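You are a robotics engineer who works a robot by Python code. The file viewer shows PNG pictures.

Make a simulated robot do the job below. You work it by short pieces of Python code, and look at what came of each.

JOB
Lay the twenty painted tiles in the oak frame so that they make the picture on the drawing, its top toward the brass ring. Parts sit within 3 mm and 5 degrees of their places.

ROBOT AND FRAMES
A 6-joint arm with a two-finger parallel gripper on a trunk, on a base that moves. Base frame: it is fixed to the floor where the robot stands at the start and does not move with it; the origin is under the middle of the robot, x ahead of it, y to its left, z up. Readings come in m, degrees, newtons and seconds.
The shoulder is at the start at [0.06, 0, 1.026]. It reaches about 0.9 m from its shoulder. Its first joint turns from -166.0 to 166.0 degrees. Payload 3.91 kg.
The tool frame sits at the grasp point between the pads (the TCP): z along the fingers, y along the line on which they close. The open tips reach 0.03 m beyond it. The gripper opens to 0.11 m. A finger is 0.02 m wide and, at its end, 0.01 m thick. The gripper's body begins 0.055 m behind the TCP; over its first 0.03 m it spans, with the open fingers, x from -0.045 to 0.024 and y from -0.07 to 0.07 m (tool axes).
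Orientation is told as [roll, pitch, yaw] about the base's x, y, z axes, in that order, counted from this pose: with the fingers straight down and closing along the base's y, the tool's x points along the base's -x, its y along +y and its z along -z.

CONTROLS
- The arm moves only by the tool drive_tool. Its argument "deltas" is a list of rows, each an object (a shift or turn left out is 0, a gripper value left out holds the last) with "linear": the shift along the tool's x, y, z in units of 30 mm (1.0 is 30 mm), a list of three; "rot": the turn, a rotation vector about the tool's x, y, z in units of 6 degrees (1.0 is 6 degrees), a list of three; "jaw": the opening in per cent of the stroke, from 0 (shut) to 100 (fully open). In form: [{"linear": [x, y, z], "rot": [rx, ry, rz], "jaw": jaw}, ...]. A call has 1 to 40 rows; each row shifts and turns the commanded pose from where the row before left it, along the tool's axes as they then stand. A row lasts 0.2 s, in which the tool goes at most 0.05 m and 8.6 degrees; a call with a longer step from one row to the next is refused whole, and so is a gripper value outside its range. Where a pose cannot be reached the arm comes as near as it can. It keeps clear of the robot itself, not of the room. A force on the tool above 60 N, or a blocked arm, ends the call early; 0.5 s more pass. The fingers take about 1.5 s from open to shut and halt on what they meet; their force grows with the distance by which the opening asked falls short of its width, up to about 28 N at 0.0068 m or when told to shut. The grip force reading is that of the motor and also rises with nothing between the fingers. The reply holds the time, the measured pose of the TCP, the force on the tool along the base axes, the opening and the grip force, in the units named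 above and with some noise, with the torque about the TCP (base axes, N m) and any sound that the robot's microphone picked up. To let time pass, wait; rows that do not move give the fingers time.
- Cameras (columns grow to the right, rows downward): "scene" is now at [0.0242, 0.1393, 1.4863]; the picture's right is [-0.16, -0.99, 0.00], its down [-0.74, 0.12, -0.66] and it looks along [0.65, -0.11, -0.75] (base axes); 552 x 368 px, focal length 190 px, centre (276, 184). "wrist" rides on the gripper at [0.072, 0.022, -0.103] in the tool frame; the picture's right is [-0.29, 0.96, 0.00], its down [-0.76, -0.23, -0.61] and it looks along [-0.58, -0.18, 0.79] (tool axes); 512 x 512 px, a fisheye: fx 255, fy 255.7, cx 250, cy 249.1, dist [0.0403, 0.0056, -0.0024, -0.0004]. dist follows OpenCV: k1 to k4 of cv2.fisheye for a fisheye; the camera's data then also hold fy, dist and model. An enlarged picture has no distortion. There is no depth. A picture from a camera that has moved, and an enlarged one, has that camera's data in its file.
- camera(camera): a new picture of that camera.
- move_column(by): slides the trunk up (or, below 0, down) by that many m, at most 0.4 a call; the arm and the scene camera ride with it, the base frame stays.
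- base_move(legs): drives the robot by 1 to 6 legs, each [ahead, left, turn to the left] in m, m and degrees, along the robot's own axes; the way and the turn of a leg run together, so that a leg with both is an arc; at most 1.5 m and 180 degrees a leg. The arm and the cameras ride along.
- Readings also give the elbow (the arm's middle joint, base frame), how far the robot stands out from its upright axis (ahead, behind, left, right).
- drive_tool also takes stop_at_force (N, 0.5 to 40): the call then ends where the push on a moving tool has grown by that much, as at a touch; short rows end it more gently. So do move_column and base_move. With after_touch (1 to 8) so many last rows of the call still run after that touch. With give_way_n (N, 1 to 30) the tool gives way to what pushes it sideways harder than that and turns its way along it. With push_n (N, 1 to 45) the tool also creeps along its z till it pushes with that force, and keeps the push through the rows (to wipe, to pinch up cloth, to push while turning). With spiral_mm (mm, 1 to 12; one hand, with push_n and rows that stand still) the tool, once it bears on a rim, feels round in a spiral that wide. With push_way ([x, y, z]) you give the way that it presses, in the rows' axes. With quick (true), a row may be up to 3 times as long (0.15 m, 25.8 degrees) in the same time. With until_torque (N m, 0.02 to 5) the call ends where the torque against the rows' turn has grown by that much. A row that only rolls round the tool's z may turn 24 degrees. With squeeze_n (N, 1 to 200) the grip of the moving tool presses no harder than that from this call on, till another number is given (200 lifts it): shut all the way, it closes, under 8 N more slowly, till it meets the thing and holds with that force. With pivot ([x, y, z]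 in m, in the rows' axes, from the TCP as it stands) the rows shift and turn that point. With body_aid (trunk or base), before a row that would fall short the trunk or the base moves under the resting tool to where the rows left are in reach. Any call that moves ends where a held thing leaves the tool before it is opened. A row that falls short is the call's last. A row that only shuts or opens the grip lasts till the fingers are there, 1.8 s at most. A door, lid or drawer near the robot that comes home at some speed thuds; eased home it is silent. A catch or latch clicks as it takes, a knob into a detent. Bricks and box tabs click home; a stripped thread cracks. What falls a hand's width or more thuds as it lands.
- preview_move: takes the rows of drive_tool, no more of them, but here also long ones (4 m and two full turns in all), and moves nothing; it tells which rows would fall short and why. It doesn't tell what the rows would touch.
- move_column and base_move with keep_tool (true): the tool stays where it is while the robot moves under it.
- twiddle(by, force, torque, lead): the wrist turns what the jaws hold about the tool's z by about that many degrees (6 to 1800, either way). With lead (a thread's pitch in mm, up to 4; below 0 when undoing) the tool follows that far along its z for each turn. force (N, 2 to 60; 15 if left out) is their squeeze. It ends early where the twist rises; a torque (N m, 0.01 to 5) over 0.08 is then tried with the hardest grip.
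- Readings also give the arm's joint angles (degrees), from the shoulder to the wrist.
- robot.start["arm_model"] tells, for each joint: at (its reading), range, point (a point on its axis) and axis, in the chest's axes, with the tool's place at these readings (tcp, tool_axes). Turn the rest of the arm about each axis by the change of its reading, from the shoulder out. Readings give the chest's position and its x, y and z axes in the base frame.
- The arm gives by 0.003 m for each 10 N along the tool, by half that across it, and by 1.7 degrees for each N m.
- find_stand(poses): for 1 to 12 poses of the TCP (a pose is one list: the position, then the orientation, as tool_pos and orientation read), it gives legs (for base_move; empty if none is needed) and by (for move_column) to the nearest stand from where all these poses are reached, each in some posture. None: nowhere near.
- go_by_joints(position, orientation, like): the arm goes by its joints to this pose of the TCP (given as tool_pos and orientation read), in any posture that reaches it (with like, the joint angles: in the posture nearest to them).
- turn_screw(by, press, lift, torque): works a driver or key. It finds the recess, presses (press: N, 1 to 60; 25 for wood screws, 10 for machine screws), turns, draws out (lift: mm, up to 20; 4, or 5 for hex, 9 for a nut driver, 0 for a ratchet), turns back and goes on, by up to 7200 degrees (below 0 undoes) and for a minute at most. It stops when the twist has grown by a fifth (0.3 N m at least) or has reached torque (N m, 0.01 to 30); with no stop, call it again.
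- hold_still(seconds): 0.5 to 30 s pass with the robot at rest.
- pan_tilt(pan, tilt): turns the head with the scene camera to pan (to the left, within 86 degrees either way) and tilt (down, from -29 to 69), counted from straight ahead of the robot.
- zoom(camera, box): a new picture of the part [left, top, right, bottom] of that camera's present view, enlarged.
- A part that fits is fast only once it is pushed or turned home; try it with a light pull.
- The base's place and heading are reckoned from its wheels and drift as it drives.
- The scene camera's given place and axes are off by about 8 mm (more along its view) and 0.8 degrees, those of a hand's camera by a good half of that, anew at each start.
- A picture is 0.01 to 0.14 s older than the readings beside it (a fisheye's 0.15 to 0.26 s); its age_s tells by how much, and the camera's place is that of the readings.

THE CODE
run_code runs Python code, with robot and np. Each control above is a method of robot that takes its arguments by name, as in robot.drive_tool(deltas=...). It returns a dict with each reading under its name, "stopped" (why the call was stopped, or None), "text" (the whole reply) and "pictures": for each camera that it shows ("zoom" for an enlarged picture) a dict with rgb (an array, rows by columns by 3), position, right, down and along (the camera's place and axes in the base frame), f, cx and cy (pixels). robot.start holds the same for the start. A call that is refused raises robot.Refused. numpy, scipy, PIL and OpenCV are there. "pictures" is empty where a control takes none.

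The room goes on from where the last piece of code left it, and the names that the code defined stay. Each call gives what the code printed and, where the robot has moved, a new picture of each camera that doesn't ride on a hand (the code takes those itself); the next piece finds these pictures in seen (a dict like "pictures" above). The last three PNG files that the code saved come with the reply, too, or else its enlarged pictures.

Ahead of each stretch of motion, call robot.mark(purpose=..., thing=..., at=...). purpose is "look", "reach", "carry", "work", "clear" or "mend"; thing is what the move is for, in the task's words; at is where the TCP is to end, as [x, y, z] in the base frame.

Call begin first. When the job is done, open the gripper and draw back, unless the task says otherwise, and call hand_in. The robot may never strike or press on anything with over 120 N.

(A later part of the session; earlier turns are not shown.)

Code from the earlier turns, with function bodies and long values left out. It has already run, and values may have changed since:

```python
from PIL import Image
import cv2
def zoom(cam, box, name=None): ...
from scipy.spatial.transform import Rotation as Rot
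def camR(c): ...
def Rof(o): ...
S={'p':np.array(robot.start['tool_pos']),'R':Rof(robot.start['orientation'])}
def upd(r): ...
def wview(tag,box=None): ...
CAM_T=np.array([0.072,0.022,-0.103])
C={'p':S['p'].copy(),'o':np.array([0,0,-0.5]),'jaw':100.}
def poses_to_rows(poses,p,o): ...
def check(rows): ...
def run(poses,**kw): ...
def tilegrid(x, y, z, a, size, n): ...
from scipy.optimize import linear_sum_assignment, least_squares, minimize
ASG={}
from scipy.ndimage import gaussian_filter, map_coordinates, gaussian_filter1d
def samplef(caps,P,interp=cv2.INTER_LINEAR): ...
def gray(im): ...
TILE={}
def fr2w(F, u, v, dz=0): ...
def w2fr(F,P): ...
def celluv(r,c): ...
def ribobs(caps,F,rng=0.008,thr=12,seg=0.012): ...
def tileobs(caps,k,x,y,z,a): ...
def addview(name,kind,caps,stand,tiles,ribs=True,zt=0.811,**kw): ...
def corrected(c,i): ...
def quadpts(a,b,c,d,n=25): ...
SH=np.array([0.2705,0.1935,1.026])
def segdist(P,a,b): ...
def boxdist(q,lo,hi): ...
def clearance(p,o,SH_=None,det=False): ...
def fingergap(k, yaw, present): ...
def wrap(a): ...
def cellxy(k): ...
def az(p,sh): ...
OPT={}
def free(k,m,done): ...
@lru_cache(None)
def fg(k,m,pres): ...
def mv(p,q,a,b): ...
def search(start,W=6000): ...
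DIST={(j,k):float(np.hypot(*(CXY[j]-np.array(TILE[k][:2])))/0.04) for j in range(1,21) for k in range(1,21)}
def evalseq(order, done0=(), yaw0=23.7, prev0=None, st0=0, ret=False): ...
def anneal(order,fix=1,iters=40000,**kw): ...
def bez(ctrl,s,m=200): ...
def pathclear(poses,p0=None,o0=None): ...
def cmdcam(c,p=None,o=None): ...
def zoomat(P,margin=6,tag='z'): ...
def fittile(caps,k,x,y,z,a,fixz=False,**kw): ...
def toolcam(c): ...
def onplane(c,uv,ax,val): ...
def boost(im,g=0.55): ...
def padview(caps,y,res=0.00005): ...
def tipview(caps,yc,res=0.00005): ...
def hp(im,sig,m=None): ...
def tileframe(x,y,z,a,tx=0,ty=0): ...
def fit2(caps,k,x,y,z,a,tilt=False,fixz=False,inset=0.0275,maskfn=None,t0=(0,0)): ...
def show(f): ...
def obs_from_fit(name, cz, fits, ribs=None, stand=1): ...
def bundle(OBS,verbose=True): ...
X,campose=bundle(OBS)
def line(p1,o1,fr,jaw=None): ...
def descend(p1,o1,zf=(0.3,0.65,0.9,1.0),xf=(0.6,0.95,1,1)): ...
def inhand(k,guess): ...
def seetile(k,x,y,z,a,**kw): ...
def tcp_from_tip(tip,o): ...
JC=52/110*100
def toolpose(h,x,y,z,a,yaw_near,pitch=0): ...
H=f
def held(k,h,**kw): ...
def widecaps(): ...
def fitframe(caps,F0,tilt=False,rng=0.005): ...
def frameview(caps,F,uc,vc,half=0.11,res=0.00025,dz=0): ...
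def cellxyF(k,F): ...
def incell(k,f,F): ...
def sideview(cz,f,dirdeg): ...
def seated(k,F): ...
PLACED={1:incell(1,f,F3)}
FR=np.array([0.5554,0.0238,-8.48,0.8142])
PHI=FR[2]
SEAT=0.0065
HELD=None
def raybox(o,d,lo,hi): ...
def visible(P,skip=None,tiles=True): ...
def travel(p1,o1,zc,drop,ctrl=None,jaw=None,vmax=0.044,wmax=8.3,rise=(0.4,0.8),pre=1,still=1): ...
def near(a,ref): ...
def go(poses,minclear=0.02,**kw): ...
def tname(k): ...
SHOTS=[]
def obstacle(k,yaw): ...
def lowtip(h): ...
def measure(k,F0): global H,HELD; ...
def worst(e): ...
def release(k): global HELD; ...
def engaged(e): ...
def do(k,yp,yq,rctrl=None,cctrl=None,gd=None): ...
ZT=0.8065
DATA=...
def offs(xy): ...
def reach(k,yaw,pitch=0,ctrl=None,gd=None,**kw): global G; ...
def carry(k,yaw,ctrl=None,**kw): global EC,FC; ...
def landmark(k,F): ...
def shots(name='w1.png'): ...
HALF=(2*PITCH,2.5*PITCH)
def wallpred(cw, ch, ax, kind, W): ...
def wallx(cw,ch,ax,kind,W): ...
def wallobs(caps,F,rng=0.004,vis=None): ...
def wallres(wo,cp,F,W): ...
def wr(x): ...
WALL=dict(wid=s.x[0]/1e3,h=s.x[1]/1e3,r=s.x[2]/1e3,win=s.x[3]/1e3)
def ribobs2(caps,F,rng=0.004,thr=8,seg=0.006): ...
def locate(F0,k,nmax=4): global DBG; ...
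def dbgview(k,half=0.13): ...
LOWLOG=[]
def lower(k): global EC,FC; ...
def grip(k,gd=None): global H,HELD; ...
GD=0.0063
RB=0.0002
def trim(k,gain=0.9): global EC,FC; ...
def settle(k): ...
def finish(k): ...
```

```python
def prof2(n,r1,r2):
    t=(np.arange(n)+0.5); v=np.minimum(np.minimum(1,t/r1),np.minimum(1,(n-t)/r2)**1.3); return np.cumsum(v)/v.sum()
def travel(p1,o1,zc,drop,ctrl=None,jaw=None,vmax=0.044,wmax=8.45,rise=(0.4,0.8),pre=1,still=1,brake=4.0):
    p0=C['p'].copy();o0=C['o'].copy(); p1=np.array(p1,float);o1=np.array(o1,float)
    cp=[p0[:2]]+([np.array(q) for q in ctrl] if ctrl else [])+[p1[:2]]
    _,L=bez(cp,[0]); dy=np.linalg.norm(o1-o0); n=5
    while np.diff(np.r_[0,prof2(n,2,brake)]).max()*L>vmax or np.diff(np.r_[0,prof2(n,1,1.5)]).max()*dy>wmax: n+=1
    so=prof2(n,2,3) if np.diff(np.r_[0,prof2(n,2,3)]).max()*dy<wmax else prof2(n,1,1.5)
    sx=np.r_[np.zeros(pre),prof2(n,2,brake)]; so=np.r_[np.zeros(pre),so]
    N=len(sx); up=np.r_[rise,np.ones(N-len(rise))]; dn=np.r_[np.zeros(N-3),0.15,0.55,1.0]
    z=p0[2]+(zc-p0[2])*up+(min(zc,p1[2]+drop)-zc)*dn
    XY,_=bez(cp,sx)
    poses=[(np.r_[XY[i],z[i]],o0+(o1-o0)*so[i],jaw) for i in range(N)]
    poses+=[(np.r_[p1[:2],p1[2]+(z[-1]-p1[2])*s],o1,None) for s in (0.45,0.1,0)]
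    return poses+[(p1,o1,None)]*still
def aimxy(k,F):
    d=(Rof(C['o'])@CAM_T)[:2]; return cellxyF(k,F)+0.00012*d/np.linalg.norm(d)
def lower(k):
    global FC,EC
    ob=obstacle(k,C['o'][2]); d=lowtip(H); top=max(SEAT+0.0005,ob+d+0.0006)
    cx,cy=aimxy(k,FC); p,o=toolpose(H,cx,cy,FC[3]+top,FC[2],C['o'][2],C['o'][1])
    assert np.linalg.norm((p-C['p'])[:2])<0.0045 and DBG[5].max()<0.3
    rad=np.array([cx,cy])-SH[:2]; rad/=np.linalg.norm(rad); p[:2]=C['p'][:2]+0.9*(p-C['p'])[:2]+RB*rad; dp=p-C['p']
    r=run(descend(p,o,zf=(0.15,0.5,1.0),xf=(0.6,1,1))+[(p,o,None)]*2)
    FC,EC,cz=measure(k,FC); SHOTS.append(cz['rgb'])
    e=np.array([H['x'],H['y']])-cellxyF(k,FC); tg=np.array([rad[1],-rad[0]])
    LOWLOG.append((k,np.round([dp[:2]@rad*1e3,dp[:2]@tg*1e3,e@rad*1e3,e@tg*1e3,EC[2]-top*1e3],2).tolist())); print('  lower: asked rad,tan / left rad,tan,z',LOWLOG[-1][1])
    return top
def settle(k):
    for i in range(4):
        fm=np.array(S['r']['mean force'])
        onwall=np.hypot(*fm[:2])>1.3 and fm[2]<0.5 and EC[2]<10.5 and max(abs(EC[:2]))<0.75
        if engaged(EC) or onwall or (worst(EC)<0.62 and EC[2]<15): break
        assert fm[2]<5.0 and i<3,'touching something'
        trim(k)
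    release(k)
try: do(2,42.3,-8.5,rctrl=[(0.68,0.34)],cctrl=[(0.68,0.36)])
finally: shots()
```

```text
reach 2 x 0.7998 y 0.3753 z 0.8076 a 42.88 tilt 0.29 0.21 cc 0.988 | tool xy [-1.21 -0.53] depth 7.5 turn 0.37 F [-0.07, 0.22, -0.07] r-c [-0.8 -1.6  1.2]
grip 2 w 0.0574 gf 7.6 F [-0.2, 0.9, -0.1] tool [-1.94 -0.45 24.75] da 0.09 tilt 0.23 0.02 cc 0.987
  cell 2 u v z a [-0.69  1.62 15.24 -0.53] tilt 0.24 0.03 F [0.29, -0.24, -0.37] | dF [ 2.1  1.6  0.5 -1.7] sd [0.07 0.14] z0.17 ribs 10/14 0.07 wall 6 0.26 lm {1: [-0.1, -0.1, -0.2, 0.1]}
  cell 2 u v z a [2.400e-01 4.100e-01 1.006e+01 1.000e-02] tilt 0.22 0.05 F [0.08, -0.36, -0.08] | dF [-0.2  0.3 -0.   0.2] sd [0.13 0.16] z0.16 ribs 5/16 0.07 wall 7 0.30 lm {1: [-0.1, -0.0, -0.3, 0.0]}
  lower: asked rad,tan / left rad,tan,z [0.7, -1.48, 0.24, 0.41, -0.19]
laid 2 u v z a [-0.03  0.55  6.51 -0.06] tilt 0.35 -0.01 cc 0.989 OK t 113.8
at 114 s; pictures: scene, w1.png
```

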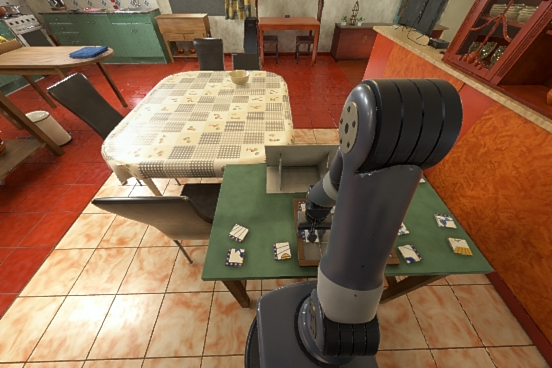

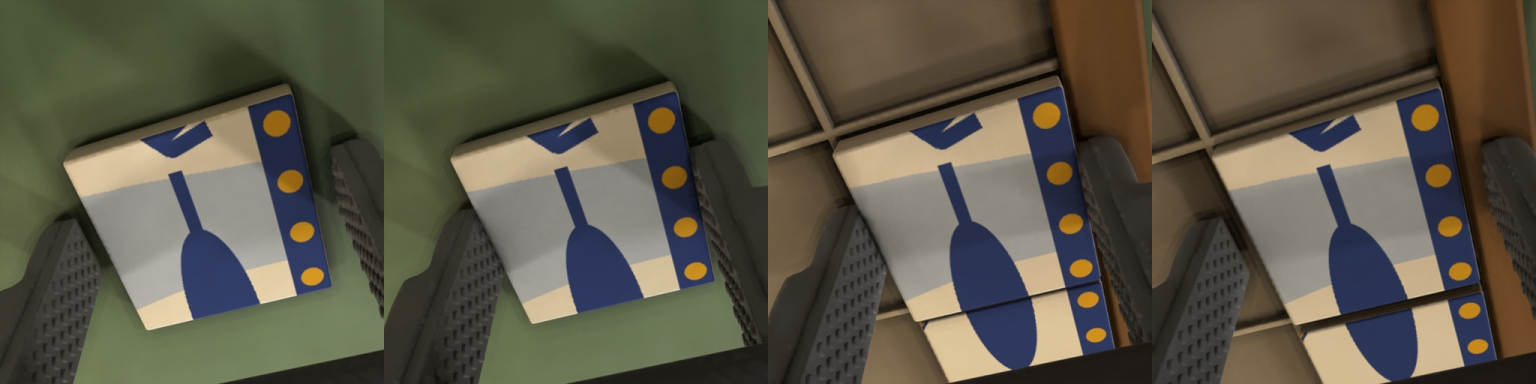

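```python
def go(poses,minclear=0.02,**kw):
    cl=pathclear(poses); rows=poses_to_rows(poses,C['p'],C['o']); ck=check(rows)
    assert cl.min()>minclear,(cl*1e3).round(0); assert ck[0]<=0.05 and ck[1]<=8.6,ck
    pv=robot.preview_move(deltas=rows)['text']; assert pv.startswith('every row is in reach'),pv
    r=run(poses,**kw); assert not r['stopped'],r['text']
    return r
GD=0.006
try:
    do(5,-35.2,-8.5); do(6,-13.4,-8.5)
finally: shots()
```

```text
reach 5 x 0.6019 y 0.4166 z 0.8057 a -34.67 tilt 0.37 0.01 cc 0.976 | tool xy [-2.82  1.16] depth 4.8 turn 0.30 F [-0.09, 0.37, 0.25] r-c [0.5 0.7 0.4]
corrected [ 1.9 -0.4 -0.8]
grip 5 w 0.0576 gf 7.9 F [-0.1, 0.0, 0.0] tool [-1.07 -0.34 25.24] da -0.15 tilt 0.52 -0.22 cc 0.975
  cell 5 u v z a [-2.65  0.81 14.77 -0.24] tilt 0.69 0.13 F [-0.05, 0.0, -0.76] | dF [ 2.9  0.8  0.3 -1.2] sd [0.09 0.09] z0.12 ribs 1/7 0.03 wall 9 0.01 lm {16: [-0.0, -0.2, -0.1, -0.0]}
  cell 5 u v z a [-0.07  0.19  7.31 -0.23] tilt 0.64 0.00 F [-0.14, 0.0, -0.87] | dF [-0.1  0.5  0.3 -0. ] sd [0.09 0.08] z0.10 ribs 1/9 0.06 wall 9 0.01 lm {16: [0.0, -0.2, 0.0, -0.0]}
  lower: asked rad,tan / left rad,tan,z [1.79, -1.79, 0.04, 0.2, 0.05]
laid 5 u v z a [-0.16  0.24  6.53 -0.18] tilt 0.49 0.17 cc 0.977 OK t 124.9
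reach 6 x 0.5106 y 0.4322 z 0.8068 a -12.88 tilt 0.02 -0.18 cc 0.983 | tool xy [-0.43 -0.05] depth 7.4 turn 0.32 F [0.16, -0.18, 0.13] r-c [-0.3 -0.4  0.4]
grip 6 w 0.0575 gf 7.6 F [0.7, -0.8, 1.7] tool [-0.11 -0.52 24.77] da 0.05 tilt 0.18 -0.25 cc 0.983
  cell 6 u v z a [-0.98 -1.3  15.12 -0.43] tilt 0.23 -0.29 F [0.18, 0.15, -1.05] | dF [ 1.9 -0.8  0.5 -1.6] sd [0.22 0.35] z0.37 ribs 2/4 0.09 wall 3 0.06 lm {5: [0.0, -0.1, -0.1, -0.1]}
Traceback (most recent call last):
  File "code61", line 10, in <module>
    do(5,-35.2,-8.5); do(6,-13.4,-8.5)
                      ~~^^^^^^^^^^^^^^
  File "code53", line 13, in do
    reach(k,yp,ctrl=rctrl,gd=gd); grip(k,gd); carry(k,yq,ctrl=cctrl); finish(k)
                                                                      ~~~~~~^^^
  File "code59", line 18, in finish
    def finish(k): lower(k); settle(k)
                   ~~~~~^^^
  File "code60", line 23, in lower
    assert np.linalg.norm((p-C['p'])[:2])<0.0045 and DBG[5].max()<0.3
           ^^^^^^^^^^^^^^^^^^^^^^^^^^^^^^^^^^^^^^^^^^^^^^^^^^^^^^^^^^
AssertionError
at 133 s; pictures: scene, w1.png
```

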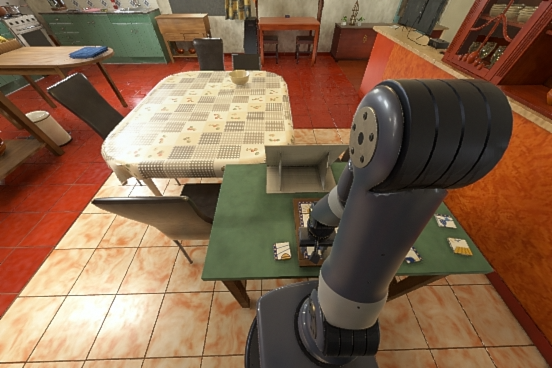

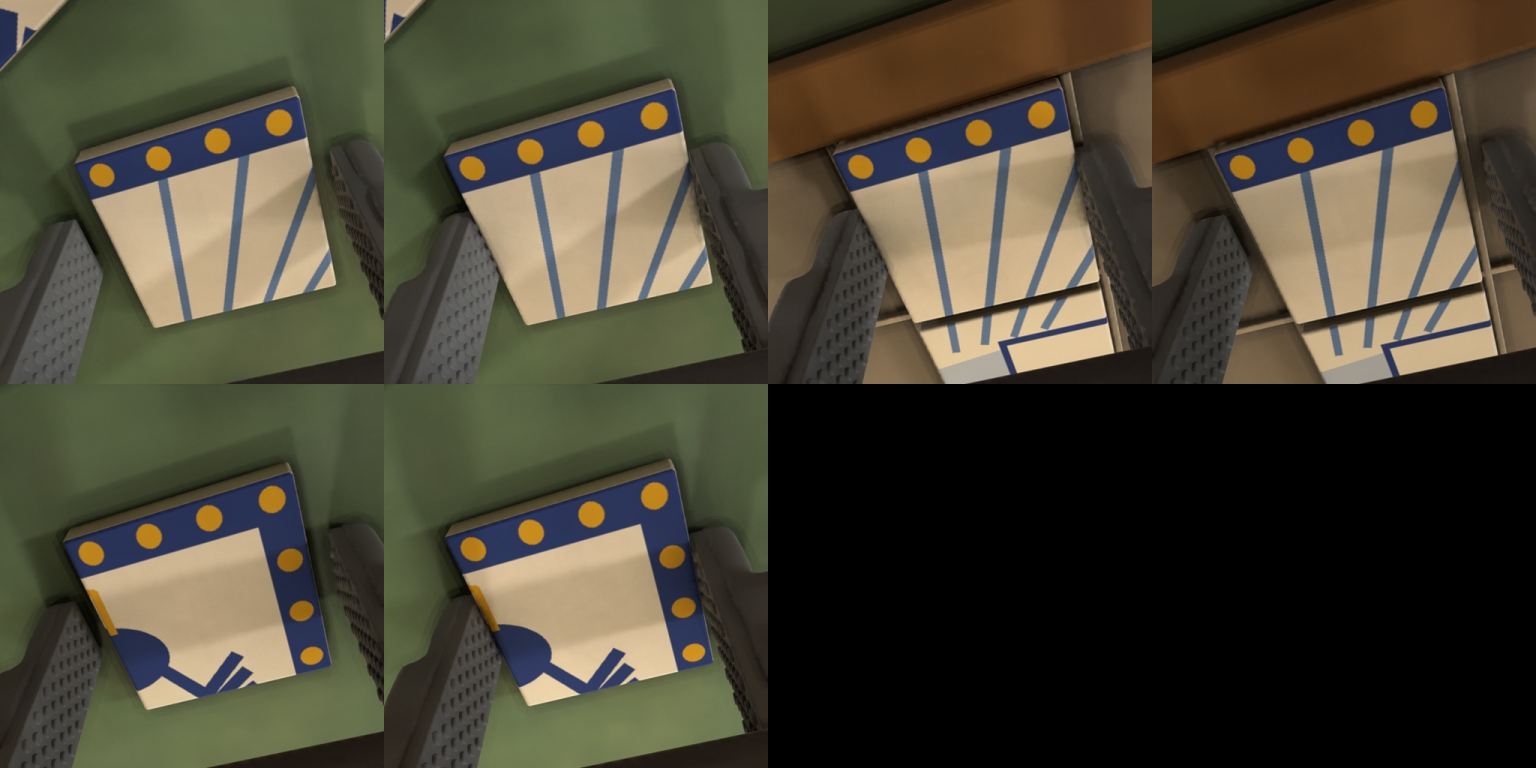

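```python
F,info=locate(FC,6);print(info,incell(6,H,F).round(2));dbgview(6)
```

```text
dF [ 0.  -0.1  0.  -0.1] sd [0.24 0.4 ] z0.35 ribs 1/1 0.17 wall 3 0.04 lm {5: [0.0, -0.1, -0.0, -0.1]} [-0.99 -1.38 15.25 -0.45]
at 133 s; pictures: dbg.png
```

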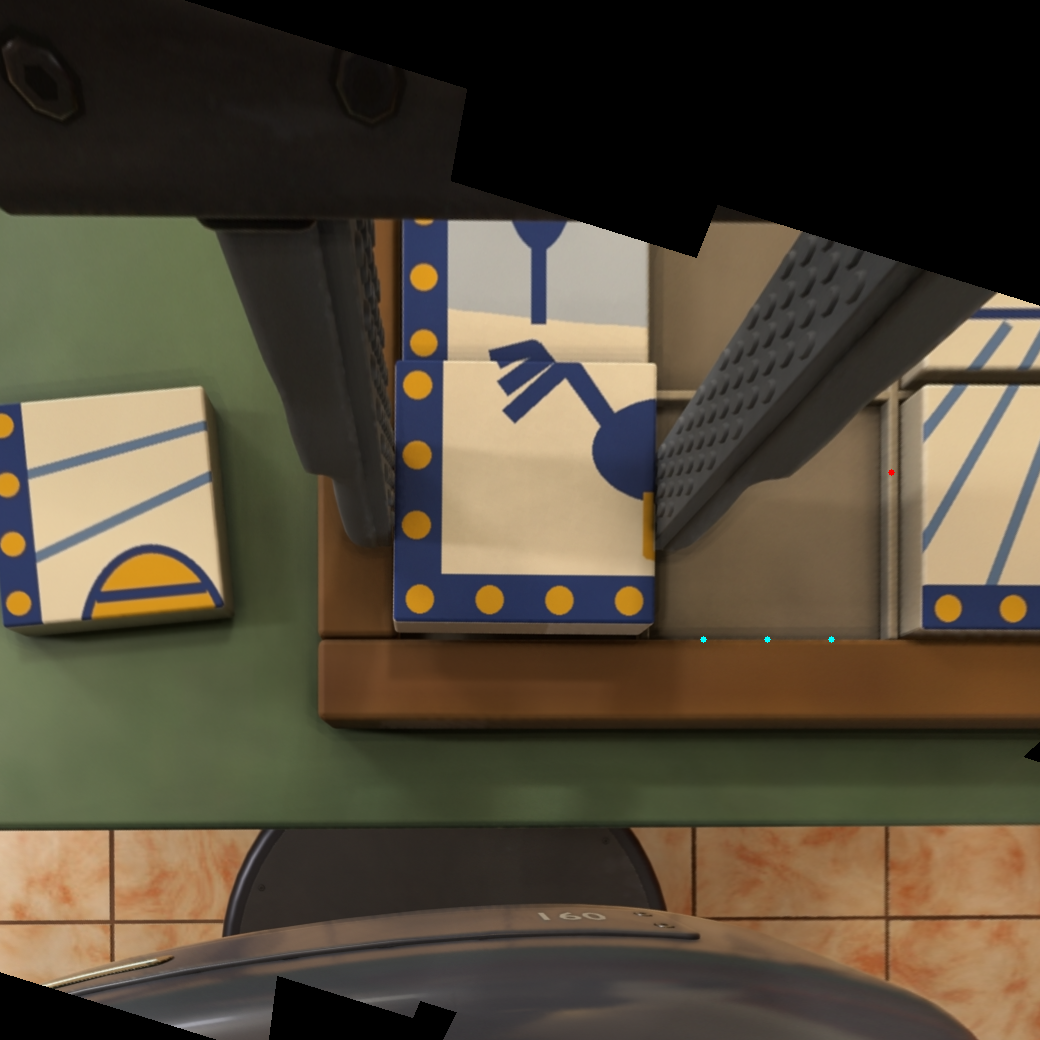

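```python
def wallobs(caps,F,rng=0.004,vis=None):
    cp=np.array(caps[0]['position']); cuv=w2fr(F,cp)[0]; ch=cp[2]-F[3]; out=[]; t=np.arange(-rng-0.001,rng+0.001,0.0001); s=np.linspace(-0.003,0.003,8)
    for ax in (0,1):
        for sg in (-1,1):
            cw=cuv[ax]*sg; wi=HALF[ax]-WALL['win']
            kinds=(['out'] if cw<wi+WALL['wid']-0.002 else [])+(['top'] if cw>wi+0.002 else [])
            for kind in kinds:
                x0=wallx(cw,ch,ax,kind,WALL); e=HALF[1-ax]+(0.011 if kind=='out' else -0.008)
                for al in np.linspace(-e,e,int(2*e/0.0115)):
                    if np.hypot(x0-cw,al-cuv[1-ax])>0.16 and ch<0.2: continue
                    mk=lambda a,b: fr2w(F,a*sg,b) if ax==0 else fr2w(F,b,a*sg)
                    Tt,Ss=np.meshgrid(x0+t,al+s); im=samplef(caps,mk(Tt,Ss))
                    if im.mean(2).min()<=1: continue
                    pr=gaussian_filter1d(im.mean(0),1.0,axis=0); chroma=(pr[:,0]-pr[:,1])/(pr[:,0]+pr[:,1]+4)
                    if kind!='out': pr=pr[::-1];chroma=chroma[::-1];tt=t[::-1]
                    else: tt=t
                    lvl=0.08 if kind=='out' else 0.16
                    idx=np.where((chroma[:-1]>lvl)&(chroma[1:]<=lvl))[0]
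                    if len(idx)<1: continue
                    i=idx[0]
                    if i<10 or i>len(t)-11 or chroma[:i-4].min()<0.17: continue
                    if kind=='out' and chroma[i+5:i+10].mean()>-0.02: continue
                    g=np.linalg.norm(gaussian_filter1d(pr,1.5,axis=0,order=1),axis=1); j=i-4+np.argmax(g[i-4:i+6])
                    den=g[j-1]-2*g[j]+g[j+1]; jj=j+(np.clip(0.5*(g[j-1]-g[j+1])/den,-1,1) if den<0 else 0); xx=x0+np.interp(jj,np.arange(len(t)),tt)
                    a_,b_=np.meshgrid([xx-0.0015,xx+0.0015],[al-0.003,al+0.003])
                    if vis is not None and not vis(mk(a_,b_)).all(): continue
                    out.append((ax,sg,kind,mk(xx,al)))
    return out
def landmark(k,F):
    o=PLACED[k]; u,v=celluv(*ASG[k][0]); P=fr2w(F,u+o[0]/1e3,v+o[1]/1e3,SEAT); a=F[2]+o[3]
    G_=tilegrid(*P,a,0.055,16); vis=visible(G_,skip=k,tiles=False)
    if vis.mean()<0.33: return None
    cz=zoomat(G_[vis],margin=14)
    def mf(Pp):
        m=visible(Pp[::4,::4],skip=k,tiles=False).astype(np.uint8); return cv2.erode(m,np.ones((3,3),np.uint8),borderValue=1)
    f0=fittile([cz],k,*P,a,fixz=True) if vis.mean()>0.98 else None
    if f0 is not None and f0['cc']>0.9: P=np.array([f0['x'],f0['y'],P[2]])
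    f=fit2([cz],k,*P,a,maskfn=mf,inset=0.027); f['vis']=vis.mean(); f['dist']=np.linalg.norm(P-cz['position'])
    return f if f['cc']>0.94 else None
FC,EC,cz=measure(6,FC)
try: finish(6)
finally: shots()
```

```text
cell 6 u v z a [-0.94 -0.84 14.73 -0.36] tilt 0.24 -0.27 F [0.18, 0.15, -1.05] | dF [-0.2  0.4 -0.1  0.4] sd [0.16 0.16] z0.18 ribs 1/1 0.21 wall 6 0.05 lm {2: [0.0, 0.1, 0.2, 0.1], 5: [0.0, -0.1, -0.5, -0.0]}
  cell 6 u v z a [-0.42  0.05  9.77  0.13] tilt 0.24 -0.27 F [-0.27, -0.86, 2.76] | dF [ 0.1 -0.1 -0.1  0.5] sd [0.15 0.16] z0.17 ribs 0/2 0.22 wall 6 0.05 lm {2: [-0.0, 0.0, 0.1, 0.0], 5: [0.0, -0.1, -0.4, -0.0]}
  lower: asked rad,tan / left rad,tan,z [0.95, 0.71, -0.42, 0.06, -0.51]
laid 6 u v z a [-0.94 -0.09  6.45  0.35] tilt 0.21 -0.32 cc 0.985 OK t 135.2
at 135 s; pictures: scene, w1.png
```

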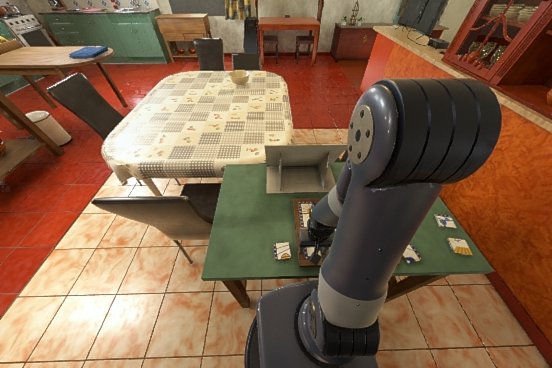

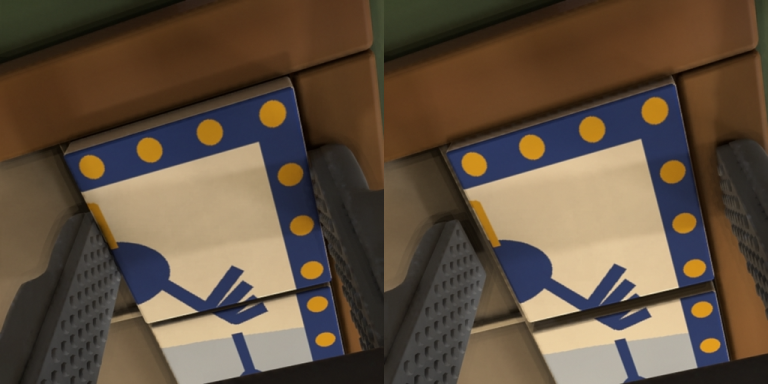

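```python
try:
    do(7,-3.1,81.5); do(15,90.2,-8.5)
finally: shots()
```

```text
reach 7 x 0.5059 y 0.2641 z 0.8075 a -92.61 tilt -0.14 0.04 cc 0.981 | tool xy [0.12 0.05] depth 8.6 turn 0.25 F [0.2, -0.39, 0.03] r-c [-0.7  0.6 -0.1]
corrected [-0.1  0.   1.7]
grip 7 w 0.0576 gf 8.0 F [-0.1, -0.3, 1.4] tool [ 0.06 -0.5  25.6 ] da -90.11 tilt -0.05 -0.10 cc 0.979
  cell 7 u v z a [-1.7   1.24 13.59 -0.54] tilt 0.05 -0.15 F [-0.21, -0.07, -0.4] | dF [ 1.4  2.   0.5 -0.1] sd [0.09 0.1 ] z0.09 ribs 7/5 0.12 wall 13 0.08 lm {16: [0.4, -0.1, -0.3, 0.0], 4: [-0.1, 0.0, -0.3, -0.0], 5: [0.4, 0.0, 0.4, -0.0], 19: [-0.2, -0.0, -0.4, -0.0]}
  cell 7 u v z a [ 0.08  0.66  9.62 -0.06] tilt 0.06 -0.15 F [0.13, -0.14, -0.56] | dF [-0.1  0.4  0.1 -0.2] sd [0.08 0.1 ] z0.08 ribs 8/6 0.08 wall 14 0.07 lm {16: [0.3, -0.1, -0.4, 0.0], 4: [-0.1, 0.0, -0.3, -0.1], 5: [0.4, 0.0, 0.6, -0.0], 19: [-0.2, 0.0, -0.3, -0.0]}
  lower: asked rad,tan / left rad,tan,z [0.67, -1.75, 0.5, 0.45, 0.19]
  cell 7 u v z a [ 0.25 -0.34  8.98 -0.03] tilt 0.06 -0.15 F [0.19, 0.23, -1.03] | dF [-0.3 -0.3  0.   0.6] sd [0.09 0.11] z0.08 ribs 8/5 0.09 wall 13 0.08 lm {16: [0.3, -0.1, -0.4, 0.0], 4: [-0.1, 0.0, -0.3, -0.0], 5: [0.4, 0.0, 0.5, 0.0], 19: [-0.2, 0.0, -0.3, -0.0]}
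  trim asked [-0.07 -0.6 ] got [ 0.17 -1.  ]
laid 7 u v z a [ 0.27 -0.26  6.2  -0.03] tilt 0.20 -0.26 cc 0.980 OK t 145.9
reach 15 x 0.5258 y -0.2046 z 0.8053 a 90.77 tilt -0.13 0.14 cc 0.995 | tool xy [-0.16 -2.32] depth 5.2 turn 0.33 F [0.1, 0.45, -0.04] r-c [-3.4 -1.3  1.6]
grip 15 w 0.0577 gf 7.5 F [0.2, 0.4, 1.2] tool [ 1.   -0.21 26.06] da -0.01 tilt 0.30 0.02 cc 0.994
  cell 15 u v z a [-0.11 -1.02 12.99 -0.42] tilt -0.01 -0.29 F [-0.28, 0.06, -0.39] | dF [-0.9 -1.6  0.4  0.5] sd [0.11 0.11] z0.13 ribs 12/12 0.07 wall 4 0.52 lm {19: [0.2, 0.0, -0.1, 0.1], 4: [0.0, 0.0, 0.2, -0.0], 3: [-0.1, 0.1, -0.6, 0.1]}
  cell 15 u v z a [-0.73 -0.16  8.74  0.11] tilt -0.01 -0.29 F [0.26, -0.29, -0.31] | dF [ 1.  -0.1 -0.1  0.2] sd [0.12 0.12] z0.15 ribs 12/10 0.09 wall 5 0.45 lm {19: [0.2, 0.0, -0.1, 0.1], 3: [-0.2, 0.1, -0.5, 0.1]}
  lower: asked rad,tan / left rad,tan,z [0.66, 0.75, -0.7, 0.25, -0.2]
  cell 15 u v z a [0.41 0.27 8.07 0.11] tilt -0.01 -0.29 F [0.01, 0.24, -0.4] | dF [-0.2  0.5 -0.1  0.7] sd [0.11 0.11] z0.13 ribs 10/10 0.08 wall 7 0.34 lm {19: [0.2, -0.1, -0.1, 0.1], 3: [-0.2, 0.1, -0.6, 0.1]}
  trim asked [0.66 0.14] got [1.14 0.44]
laid 15 u v z a [ 0.39  0.51  6.47 -0.06] tilt -0.02 -0.02 cc 0.996 OK t 157.2
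at 157 s; pictures: scene, w1.png
```

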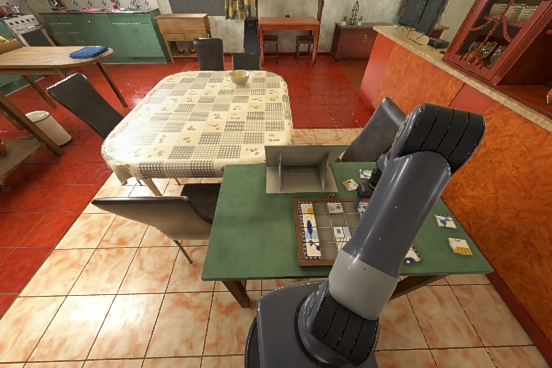

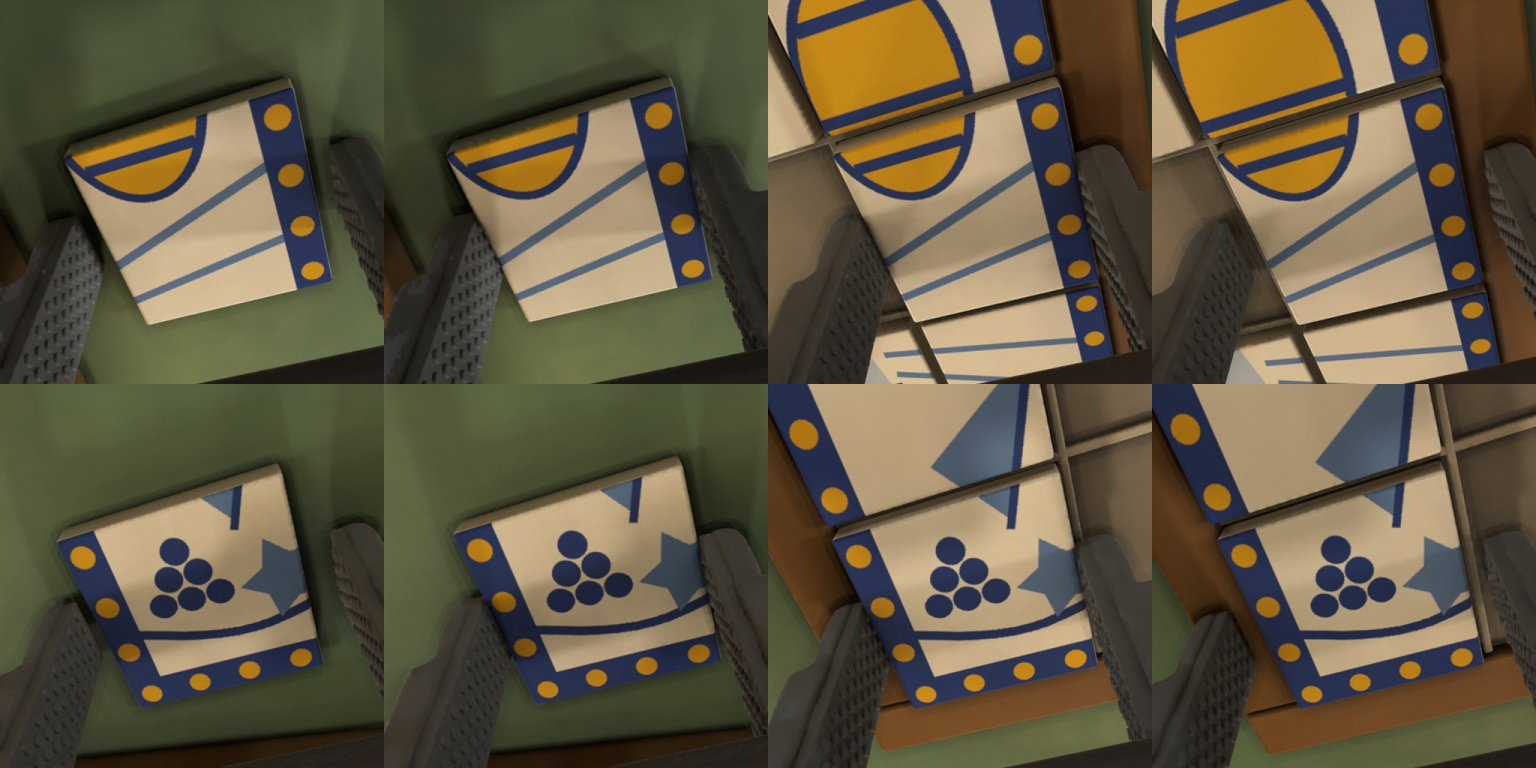

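```python
def sceneloc(caps,items):
    # rigid offset (dx,dy,dtheta about the frame's centre) of reading coordinates from my map, by the scene camera
    cs=[]
    for c in caps:
        c=dict(c);R=camR(c);c['position']=np.array(c['position'])+R@X[6:9]; c['right'],c['down'],c['along']=(R@Rot.from_rotvec(X[9:12]).as_matrix()).T; cs.append(c)
    A=[];Bq=[];ks=[]
    for k,(x,y,z,a) in items.items():
        f=fittile(cs,k,x,y,z,a,fixz=True)
        if f and f['cc']>0.96 and abs(f['sv'].mean()-1)<0.02 and f['sv'][0]/f['sv'][1]<1.03: A.append([x,y]);Bq.append([f['x'],f['y']]);ks.append(k)
    A=np.array(A)-FR[:2];Bq=np.array(Bq)-FR[:2]
    def rs(q): return ((A@Rot.from_euler('z',q[2],degrees=True).as_matrix()[:2,:2].T+q[:2]*1e-3-Bq)*1e3).ravel()
    s=least_squares(rs,np.zeros(3),loss='soft_l1',f_scale=0.5); return s.x,ks,s.fun.reshape(-1,2).round(1)
def mapitems():
    it={}
    for k in range(1,21):
        if k in PLACED:
            o=PLACED[k];u,v=celluv(*ASG[k][0]);P=fr2w(FR,u+o[0]/1e3,v+o[1]/1e3); it[k]=(P[0],P[1],X[19]+SEAT,FR[2]+o[3])
        else: it[k]=(TILE[k][0],TILE[k][1],X[15],TILE[k][2])
    return it
capsA2=[zoom('scene',[x,y,x+90,y+60]) for y in (160,205,245) for x in (280,350,410)]
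qA,ks,rr=sceneloc(capsA2,mapitems());print(qA.round(2),ks,rr.tolist())
rA=S['r']
pu=C['p']+[0,0,0.035]
robot.mark(purpose='clear',thing=tname(15),at=pu.round(4).tolist())
r=run([(C['p']+[0,0,0.035*s],C['o'],None) for s in (0.3,0.75,1)]);rA=r
robot.mark(purpose='reach',thing='the far right painted tiles (move along the table)',at=(pu+[-0.048,-0.265,0]).round(4).tolist())
r=upd(robot.base_move(legs=[[-0.045,-0.265,0.0]]));print(r['text'])
```

```text
[0.   0.02 0.06] [2, 3, 6, 13, 14, 17, 20] [[0.4, 0.1], [-0.2, -0.1], [-0.4, 0.4], [0.1, -0.1], [0.0, 0.1], [0.1, -0.1], [-0.0, -0.2]]
t: 160.2
tool_pos: [0.5857, -0.3702, 0.8853]
orientation: [0.1, 0.1, -8.5]
contact_force: [-0.5, 0.8, 0.3]
moment: [-0.02, 0.01, 0.03]
width: 0.0696
gripper_force: 0.1
joint angles: [39.5, 42.1, 0.0, 84.8, 0.1, 53.1, -31.6]
elbow: [0.3909, -0.209, 1.3158]
trunk travel left (down, up): [-0.466, 0.124]
robot x, y, heading: [0.1599, -0.0667, -0.4]
stands out: [0.484, 0.296, 0.296, 0.359]
chest position: [0.1629, -0.0665, 1.0259]
chest axes: [[1.0, -0.0092, -0.0006], [0.0092, 1.0, 0.0], [0.0006, 0.0, 1.0]]
head pan, tilt: [-9.2, 48.5]
stops so far: 1
at 160 s; pictures: scene, 723_zoom.png, 724_zoom.png, 725_zoom.png
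```

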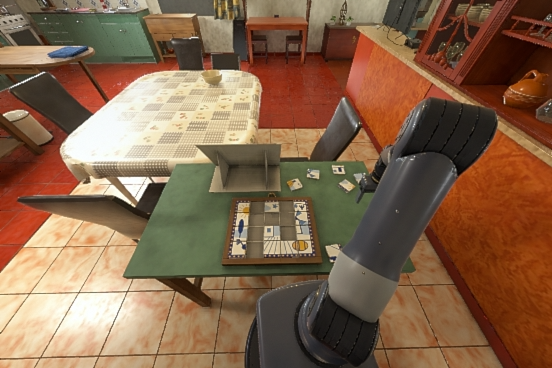

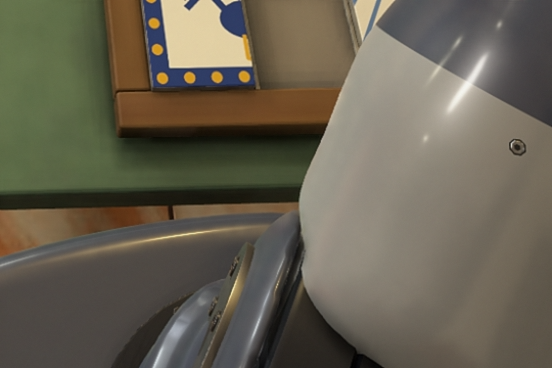

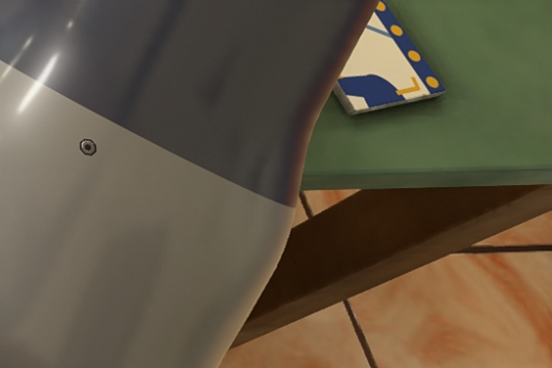

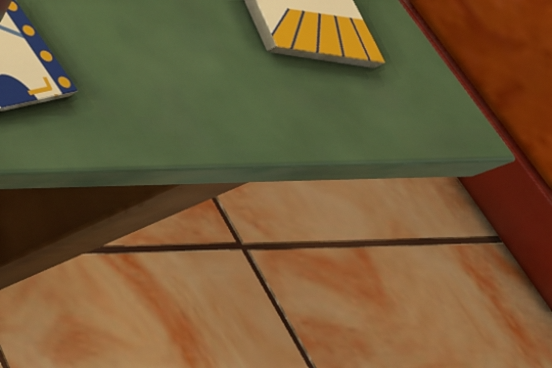

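```python
capsB=[zoom('scene',[x,y,x+90,y+60]) for y in (155,195,225) for x in (215,285)]
qB,ks,rr=sceneloc(capsB,mapitems());print(qB.round(2),ks,rr.tolist())
def truecam(c,q):
    Rz=Rot.from_euler('z',-q[2],degrees=True).as_matrix(); p=np.array(c['position']).copy(); p[:2]=FR[:2]+Rz[:2,:2]@(p[:2]-FR[:2]-q[:2]*1e-3)
    rt=Rz@camR(c)[:,0]; return p[:2],np.degrees(np.arctan2(rt[1],rt[0]))
pa,aa=truecam(capsA2[0],qA);pb,ab=truecam(capsB[0],qB);dth=wrap(ab-aa);print(pa,pb,pb-pa,dth)
R2=Rot.from_euler('z',dth,degrees=True).as_matrix()[:2,:2]
mvb=lambda p: pb+R2@(np.array(p[:2])-pa)
C_old={k:(v.copy() if hasattr(v,'copy') else v) for k,v in C.items()}; DATA_old=DATA[:]
C['p']=np.r_[mvb(C['p']),C['p'][2]];C['o']=C['o']+[0,0,dth];SH=np.r_[mvb(SH),SH[2]];SHB=SH.copy()
DATA=[(*mvb(d[:2]),*d[2:]) for d in DATA]
print('C',C['p'],C['o'],'SH',SH,'offs',offs(C['p'][:2]))
for k in (17,20,12,18):
    x,y,a=TILE[k]; vis=visible(tilegrid(x,y,ZT,a,0.056,8)).mean()
    if vis>0.95:
        f,cz=seetile(k,x,y,ZT,a);print(k,show(f),(np.array([f['x']-x,f['y']-y,f['z']-ZT])*1e3).round(1),wrap(f['a']-a))
print({k:round(float(np.hypot(*(np.array(TILE[k][:2])-SH[:2]))),3) for k in (8,9,10,11,12,17,18,20)})
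c=wview('B');Image.fromarray(c['rgb']).resize((1024,1024),Image.LANCZOS).save('w0.png')
```

```text
[ 1.9   2.6  -0.05] [1, 2, 3, 4, 5, 6, 7, 8, 9, 10, 12, 13, 14, 15, 16, 19] [[0.1, 0.1], [0.4, -0.0], [-0.1, -0.2], [-0.0, 0.1], [-0.2, 0.1], [-0.4, 0.2], [0.1, 0.1], [-0.2, -0.0], [0.0, 0.1], [0.2, 0.1], [0.2, -0.1], [0.2, -0.1], [0.1, -0.1], [-0.2, -0.2], [-0.3, -0.1], [-0.1, -0.0]]
[0.23530489 0.33319846] [0.18666414 0.06979776] [-0.04864075 -0.2634007 ] 0.2354301475432976
C [ 0.58615028 -0.37233202  0.88331058] [ 0.          0.         -7.92647391] SH [ 0.22243298 -0.0697549   1.026     ] offs [ 0.00216553  0.00285766 -0.00126474]
17 x 0.5189 y -0.4131 z 0.8066 a -19.30 tilt 0.00 0.00 cc 0.997 [2.  2.8 0.1] 0.3556690283580224
{8: 0.543, 9: 0.613, 10: 0.668, 11: 0.652, 12: 0.57, 17: 0.454, 18: 0.23, 20: 0.371}
at 160 s; pictures: w0.png
```

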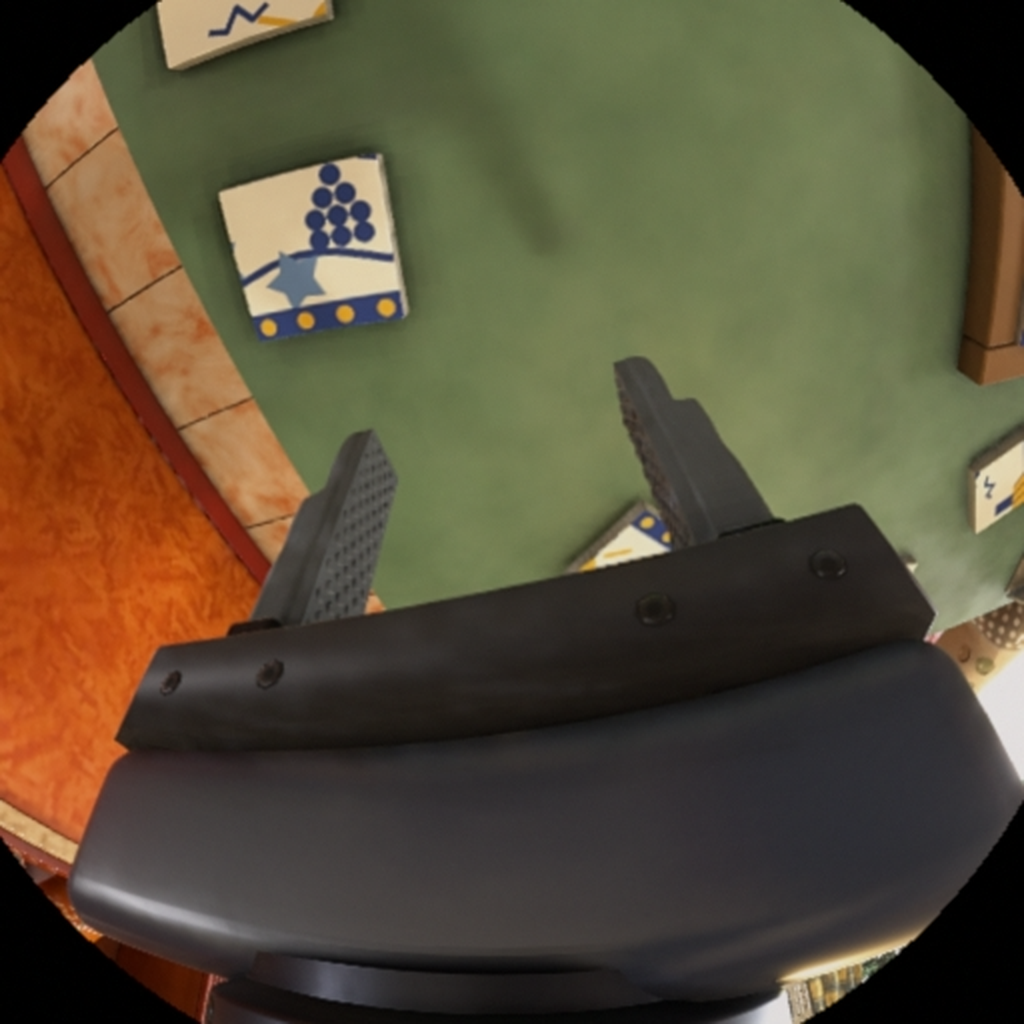

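```python
for m in range(4):
    for pit in (0,-8,-12,8,12):
        o=[0,pit,wrap(TILE[8][2]+90*m)]
        d=[clearance(tcp_from_tip([TILE[8][0]+0.002,TILE[8][1]+0.002,z],o),o,det=True) for z in (0.801,0.825)]
        print(m,round(o[2]),pit,{k:round(min(q[k] for q in d)*1e3) for k in d[0]})
for k in (8,9,10,11,12,17,18,20):
    L=[]
    for m in range(4):
        yp=wrap(TILE[k][2]+90*m-az(TILE[k],SH))+az(TILE[k],SH); yq=wrap(PHI+90*m-az(cellxy(k),SH))+az(cellxy(k),SH)
        if abs(yp-az(TILE[k],SH))>160 or abs(yq-az(cellxy(k),SH))>160: continue
        cl=min(min(clearance([*TILE[k][:2],z],[0,0,yp]) for z in(0.835,0.88)),min(clearance([*cellxy(k),z],[0,0,yq]) for z in(0.85,0.89)))
        if (k==8 and m%2==0) or (k!=8 and cl>0.025): L.append((m,yp,yq))
    OPT[1,k]=L
import itertools
kw=dict(done0=tuple(PLACED),yaw0=-8.,prev0=99,st0=1)
for k in range(1,21): DIST[99,k]=float(np.hypot(*(C['p'][:2]-np.array(TILE[k][:2])))/0.04)
res_=sorted((evalseq(list(p),**kw),p) for p in itertools.permutations((8,9,10,11,12,17,18,20)))[:5];print(res_)
PLAN=evalseq(list(res_[0][1]),ret=True,**kw)[2]
for s in PLAN: print(ASG[s[0]][0],s)
```

```text
0 -77 0 {'fing': 23, 'body': 12, 'cam': 16, 'wrist': 22, 'fore': 22}
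0 -77 -8 {'fing': 25, 'body': 0, 'cam': 11, 'wrist': -5, 'fore': -5}
0 -77 -12 {'fing': 25, 'body': 0, 'cam': 5, 'wrist': -14, 'fore': -14}
0 -77 8 {'fing': 28, 'body': 26, 'cam': 5, 'wrist': 45, 'fore': 52}
0 -77 12 {'fing': 32, 'body': 31, 'cam': 3, 'wrist': 54, 'fore': 67}
1 13 0 {'fing': 55, 'body': 15, 'cam': 102, 'wrist': 22, 'fore': 22}
1 13 -8 {'fing': 55, 'body': 31, 'cam': 123, 'wrist': 38, 'fore': 41}
1 13 -12 {'fing': 55, 'body': 40, 'cam': 134, 'wrist': 49, 'fore': 53}
1 13 8 {'fing': 50, 'body': 1, 'cam': 80, 'wrist': 11, 'fore': 13}
1 13 12 {'fing': 47, 'body': 0, 'cam': 70, 'wrist': 7, 'fore': 9}
2 103 0 {'fing': 23, 'body': 0, 'cam': 121, 'wrist': 22, 'fore': 22}
2 103 -8 {'fing': 28, 'body': 13, 'cam': 138, 'wrist': 45, 'fore': 52}
2 103 -12 {'fing': 32, 'body': 19, 'cam': 146, 'wrist': 54, 'fore': 67}
2 103 8 {'fing': 25, 'body': 0, 'cam': 103, 'wrist': -5, 'fore': -5}
2 103 12 {'fing': 25, 'body': 0, 'cam': 94, 'wrist': -14, 'fore': -14}
3 -167 0 {'fing': 55, 'body': 28, 'cam': 32, 'wrist': 22, 'fore': 22}
3 -167 -8 {'fing': 50, 'body': 12, 'cam': 30, 'wrist': 11, 'fore': 13}
3 -167 -12 {'fing': 47, 'body': 5, 'cam': 29, 'wrist': 7, 'fore': 9}
3 -167 8 {'fing': 55, 'body': 45, 'cam': 38, 'wrist': 38, 'fore': 41}
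3 -167 12 {'fing': 55, 'body': 55, 'cam': 41, 'wrist': 49, 'fore': 53}
[(np.float64(295.7671628629539), (11, 12, 8, 17, 9, 10, 18, 20)), (np.float64(296.3474559222154), (11, 12, 8, 17, 9, 10, 20, 18)), (np.float64(297.1560318206393), (12, 8, 17, 9, 10, 20, 11, 18)), (np.float64(297.2040003684004), (12, 8, 11, 17, 9, 10, 18, 20)), (np.float64(297.38290316561574), (11, 17, 12, 8, 9, 10, 18, 20))]
(2, 3) (11, 1, 0, -2.0, -8.5, False, 25)
(0, 1) (12, 1, 3, 29.3, -98.5, True, 42)
(1, 2) (8, 1, 0, -77.1, -8.5, True, 35)
(0, 3) (17, 1, 1, 70.3, 81.5, True, 31)
(1, 3) (9, 1, 3, 68.7, -98.5, False, 107)
(2, 1) (10, 1, 1, -101.6, 81.5, True, 203)
(3, 1) (18, 1, 0, 91.7, -8.5, False, 38)
(1, 1) (20, 1, 0, -19.0, -8.5, False, 206)
at 160 s; pictures: none, as the robot has not moved
```

```python
OPT[1,8]=[q for q in OPT[1,8] if q[0]==2]
res_=sorted((evalseq(list(p),**kw),p) for p in itertools.permutations((8,9,10,11,12,17,18,20)))[:5];print(res_)
PLAN=evalseq(list(res_[0][1]),ret=True,**kw)[2]
for s in PLAN: print(ASG[s[0]][0],s)
k,_,m,yp,yq,fr_,_=PLAN[0]
if fr_ and k!=8:
    try: do(k,yp,yq)
    finally: shots()
```

```text
[(np.float64(300.27850486967384), (12, 10, 8, 11, 18, 17, 9, 20)), (np.float64(301.34363514427866), (12, 10, 17, 8, 11, 18, 9, 20)), (np.float64(301.64961659209854), (12, 10, 17, 8, 11, 18, 20, 9)), (np.float64(301.73100393779475), (12, 10, 18, 17, 8, 11, 9, 20)), (np.float64(301.9086338209855), (12, 10, 18, 17, 8, 11, 20, 9))]
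(0, 1) (12, 1, 3, 29.3, -98.5, True, 18)
(2, 1) (10, 1, 1, -101.6, 81.5, True, 58)
(1, 2) (8, 1, 2, 102.9, 171.5, True, 35)
(2, 3) (11, 1, 1, 88.0, 81.5, False, 271)
(3, 1) (18, 1, 0, 91.7, -8.5, False, 38)
(0, 3) (17, 1, 1, 70.3, 81.5, True, 31)
(1, 3) (9, 1, 3, 68.7, -98.5, False, 107)
(1, 1) (20, 1, 3, -109.0, -98.5, False, 236)
reach 12 x 0.7161 y -0.3530 z 0.8057 a 119.76 tilt -0.01 0.04 cc 0.996 | tool xy [0.65 0.15] depth 6.8 turn 0.50 F [-0.17, -0.17, -0.17] r-c [-0.9 -0.6  1.5]
grip 12 w 0.0579 gf 6.9 F [0.4, 1.2, 0.9] tool [ 1.31 -0.37 25.16] da 90.32 tilt -0.03 0.02 cc 0.993
  cell 12 u v z a [ 2.35  0.08 13.91 -0.25] tilt -0.03 0.02 F [0.13, 0.34, -0.69] | dF [-2.1 -0.2  0.3 -0.5] sd [0.08 0.09] z0.09 ribs 8/0 0.08 wall 20 0.04 lm {13: [-0.1, -0.0, -0.4, -0.0], 14: [0.2, 0.0, -0.6, -0.1], 3: [-0.1, 0.1, 0.0, 0.3], 2: [-0.1, 0.1, -0.6, 0.0]}
  cell 12 u v z a [ 0.24  1.5   9.43 -0.19] tilt -0.11 -0.03 F [-1.42, 1.06, 0.3] | dF [0.6 1.3 0.2 0.4] sd [0.08 0.1 ] z0.10 ribs 8/0 0.13 wall 18 0.06 lm {13: [-0.2, -0.0, -0.3, -0.0], 14: [0.1, 0.0, -0.5, -0.1], 3: [0.0, 0.3, -0.4, 0.5], 2: [-0.1, 0.0, -0.7, 0.0]}
  lower: asked rad,tan / left rad,tan,z [-1.58, -1.08, -0.44, 1.46, -0.33]
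  cell 12 u v z a [ 0.19 -0.22  9.74 -0.17] tilt -0.11 -0.03 F [0.27, 0.02, -0.98] | dF [-0.1 -0.6  0.2 -0.3] sd [0.08 0.09] z0.09 ribs 8/0 0.08 wall 18 0.05 lm {13: [-0.1, -0.0, -0.4, -0.0], 14: [0.2, 0.0, -0.5, -0.1], 3: [-0.1, 0.1, 0.1, 0.1], 2: [-0.1, 0.1, -0.6, 0.0]}
  trim asked [-0.22 -1.35] got [-0.05 -1.72]
laid 12 u v z a [-0.09 -0.02  6.41 -0.56] tilt -0.13 -0.07 cc 0.997 OK t 172.0
at 172 s; pictures: scene, w1.png
```

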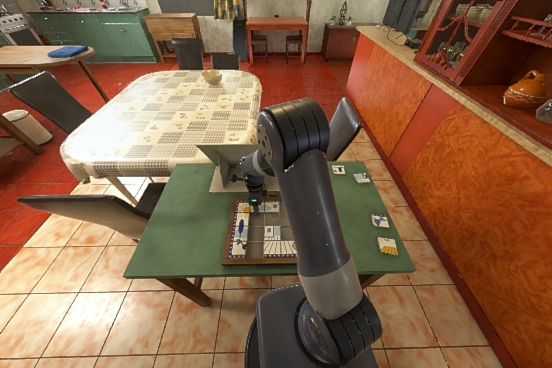

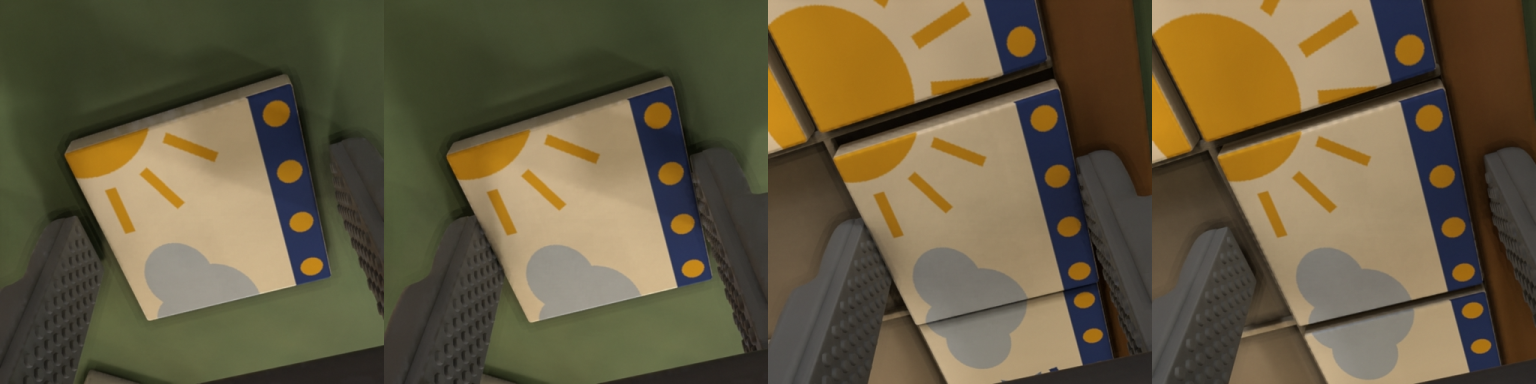

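```python
try: do(10,-101.6,81.5)
finally: shots()
```

```text
Traceback (most recent call last):
  File "code69", line 2, in <module>
    try: do(10,-101.6,81.5)
         ~~^^^^^^^^^^^^^^^^
  File "code53", line 13, in do
    reach(k,yp,ctrl=rctrl,gd=gd); grip(k,gd); carry(k,yq,ctrl=cctrl); finish(k)
    ~~~~~^^^^^^^^^^^^^^^^^^^^^^^
  File "code54", line 14, in reach
    r=go(travel(p,o,ZC,0.022,ctrl=ctrl,jaw=JO,still=2,**kw))
  File "code61", line 4, in go
    assert cl.min()>minclear,(cl*1e3).round(0); assert ck[0]<=0.05 and ck[1]<=8.6,ck
           ^^^^^^^^^^^^^^^^^
AssertionError: [ 40.  39.  26.  10.  25.  16.   5.   7.  35.  73. 114. 151. 180. 196.
 202. 201. 200. 200. 200. 200.]
at 172 s; pictures: none, as the robot has not moved
```

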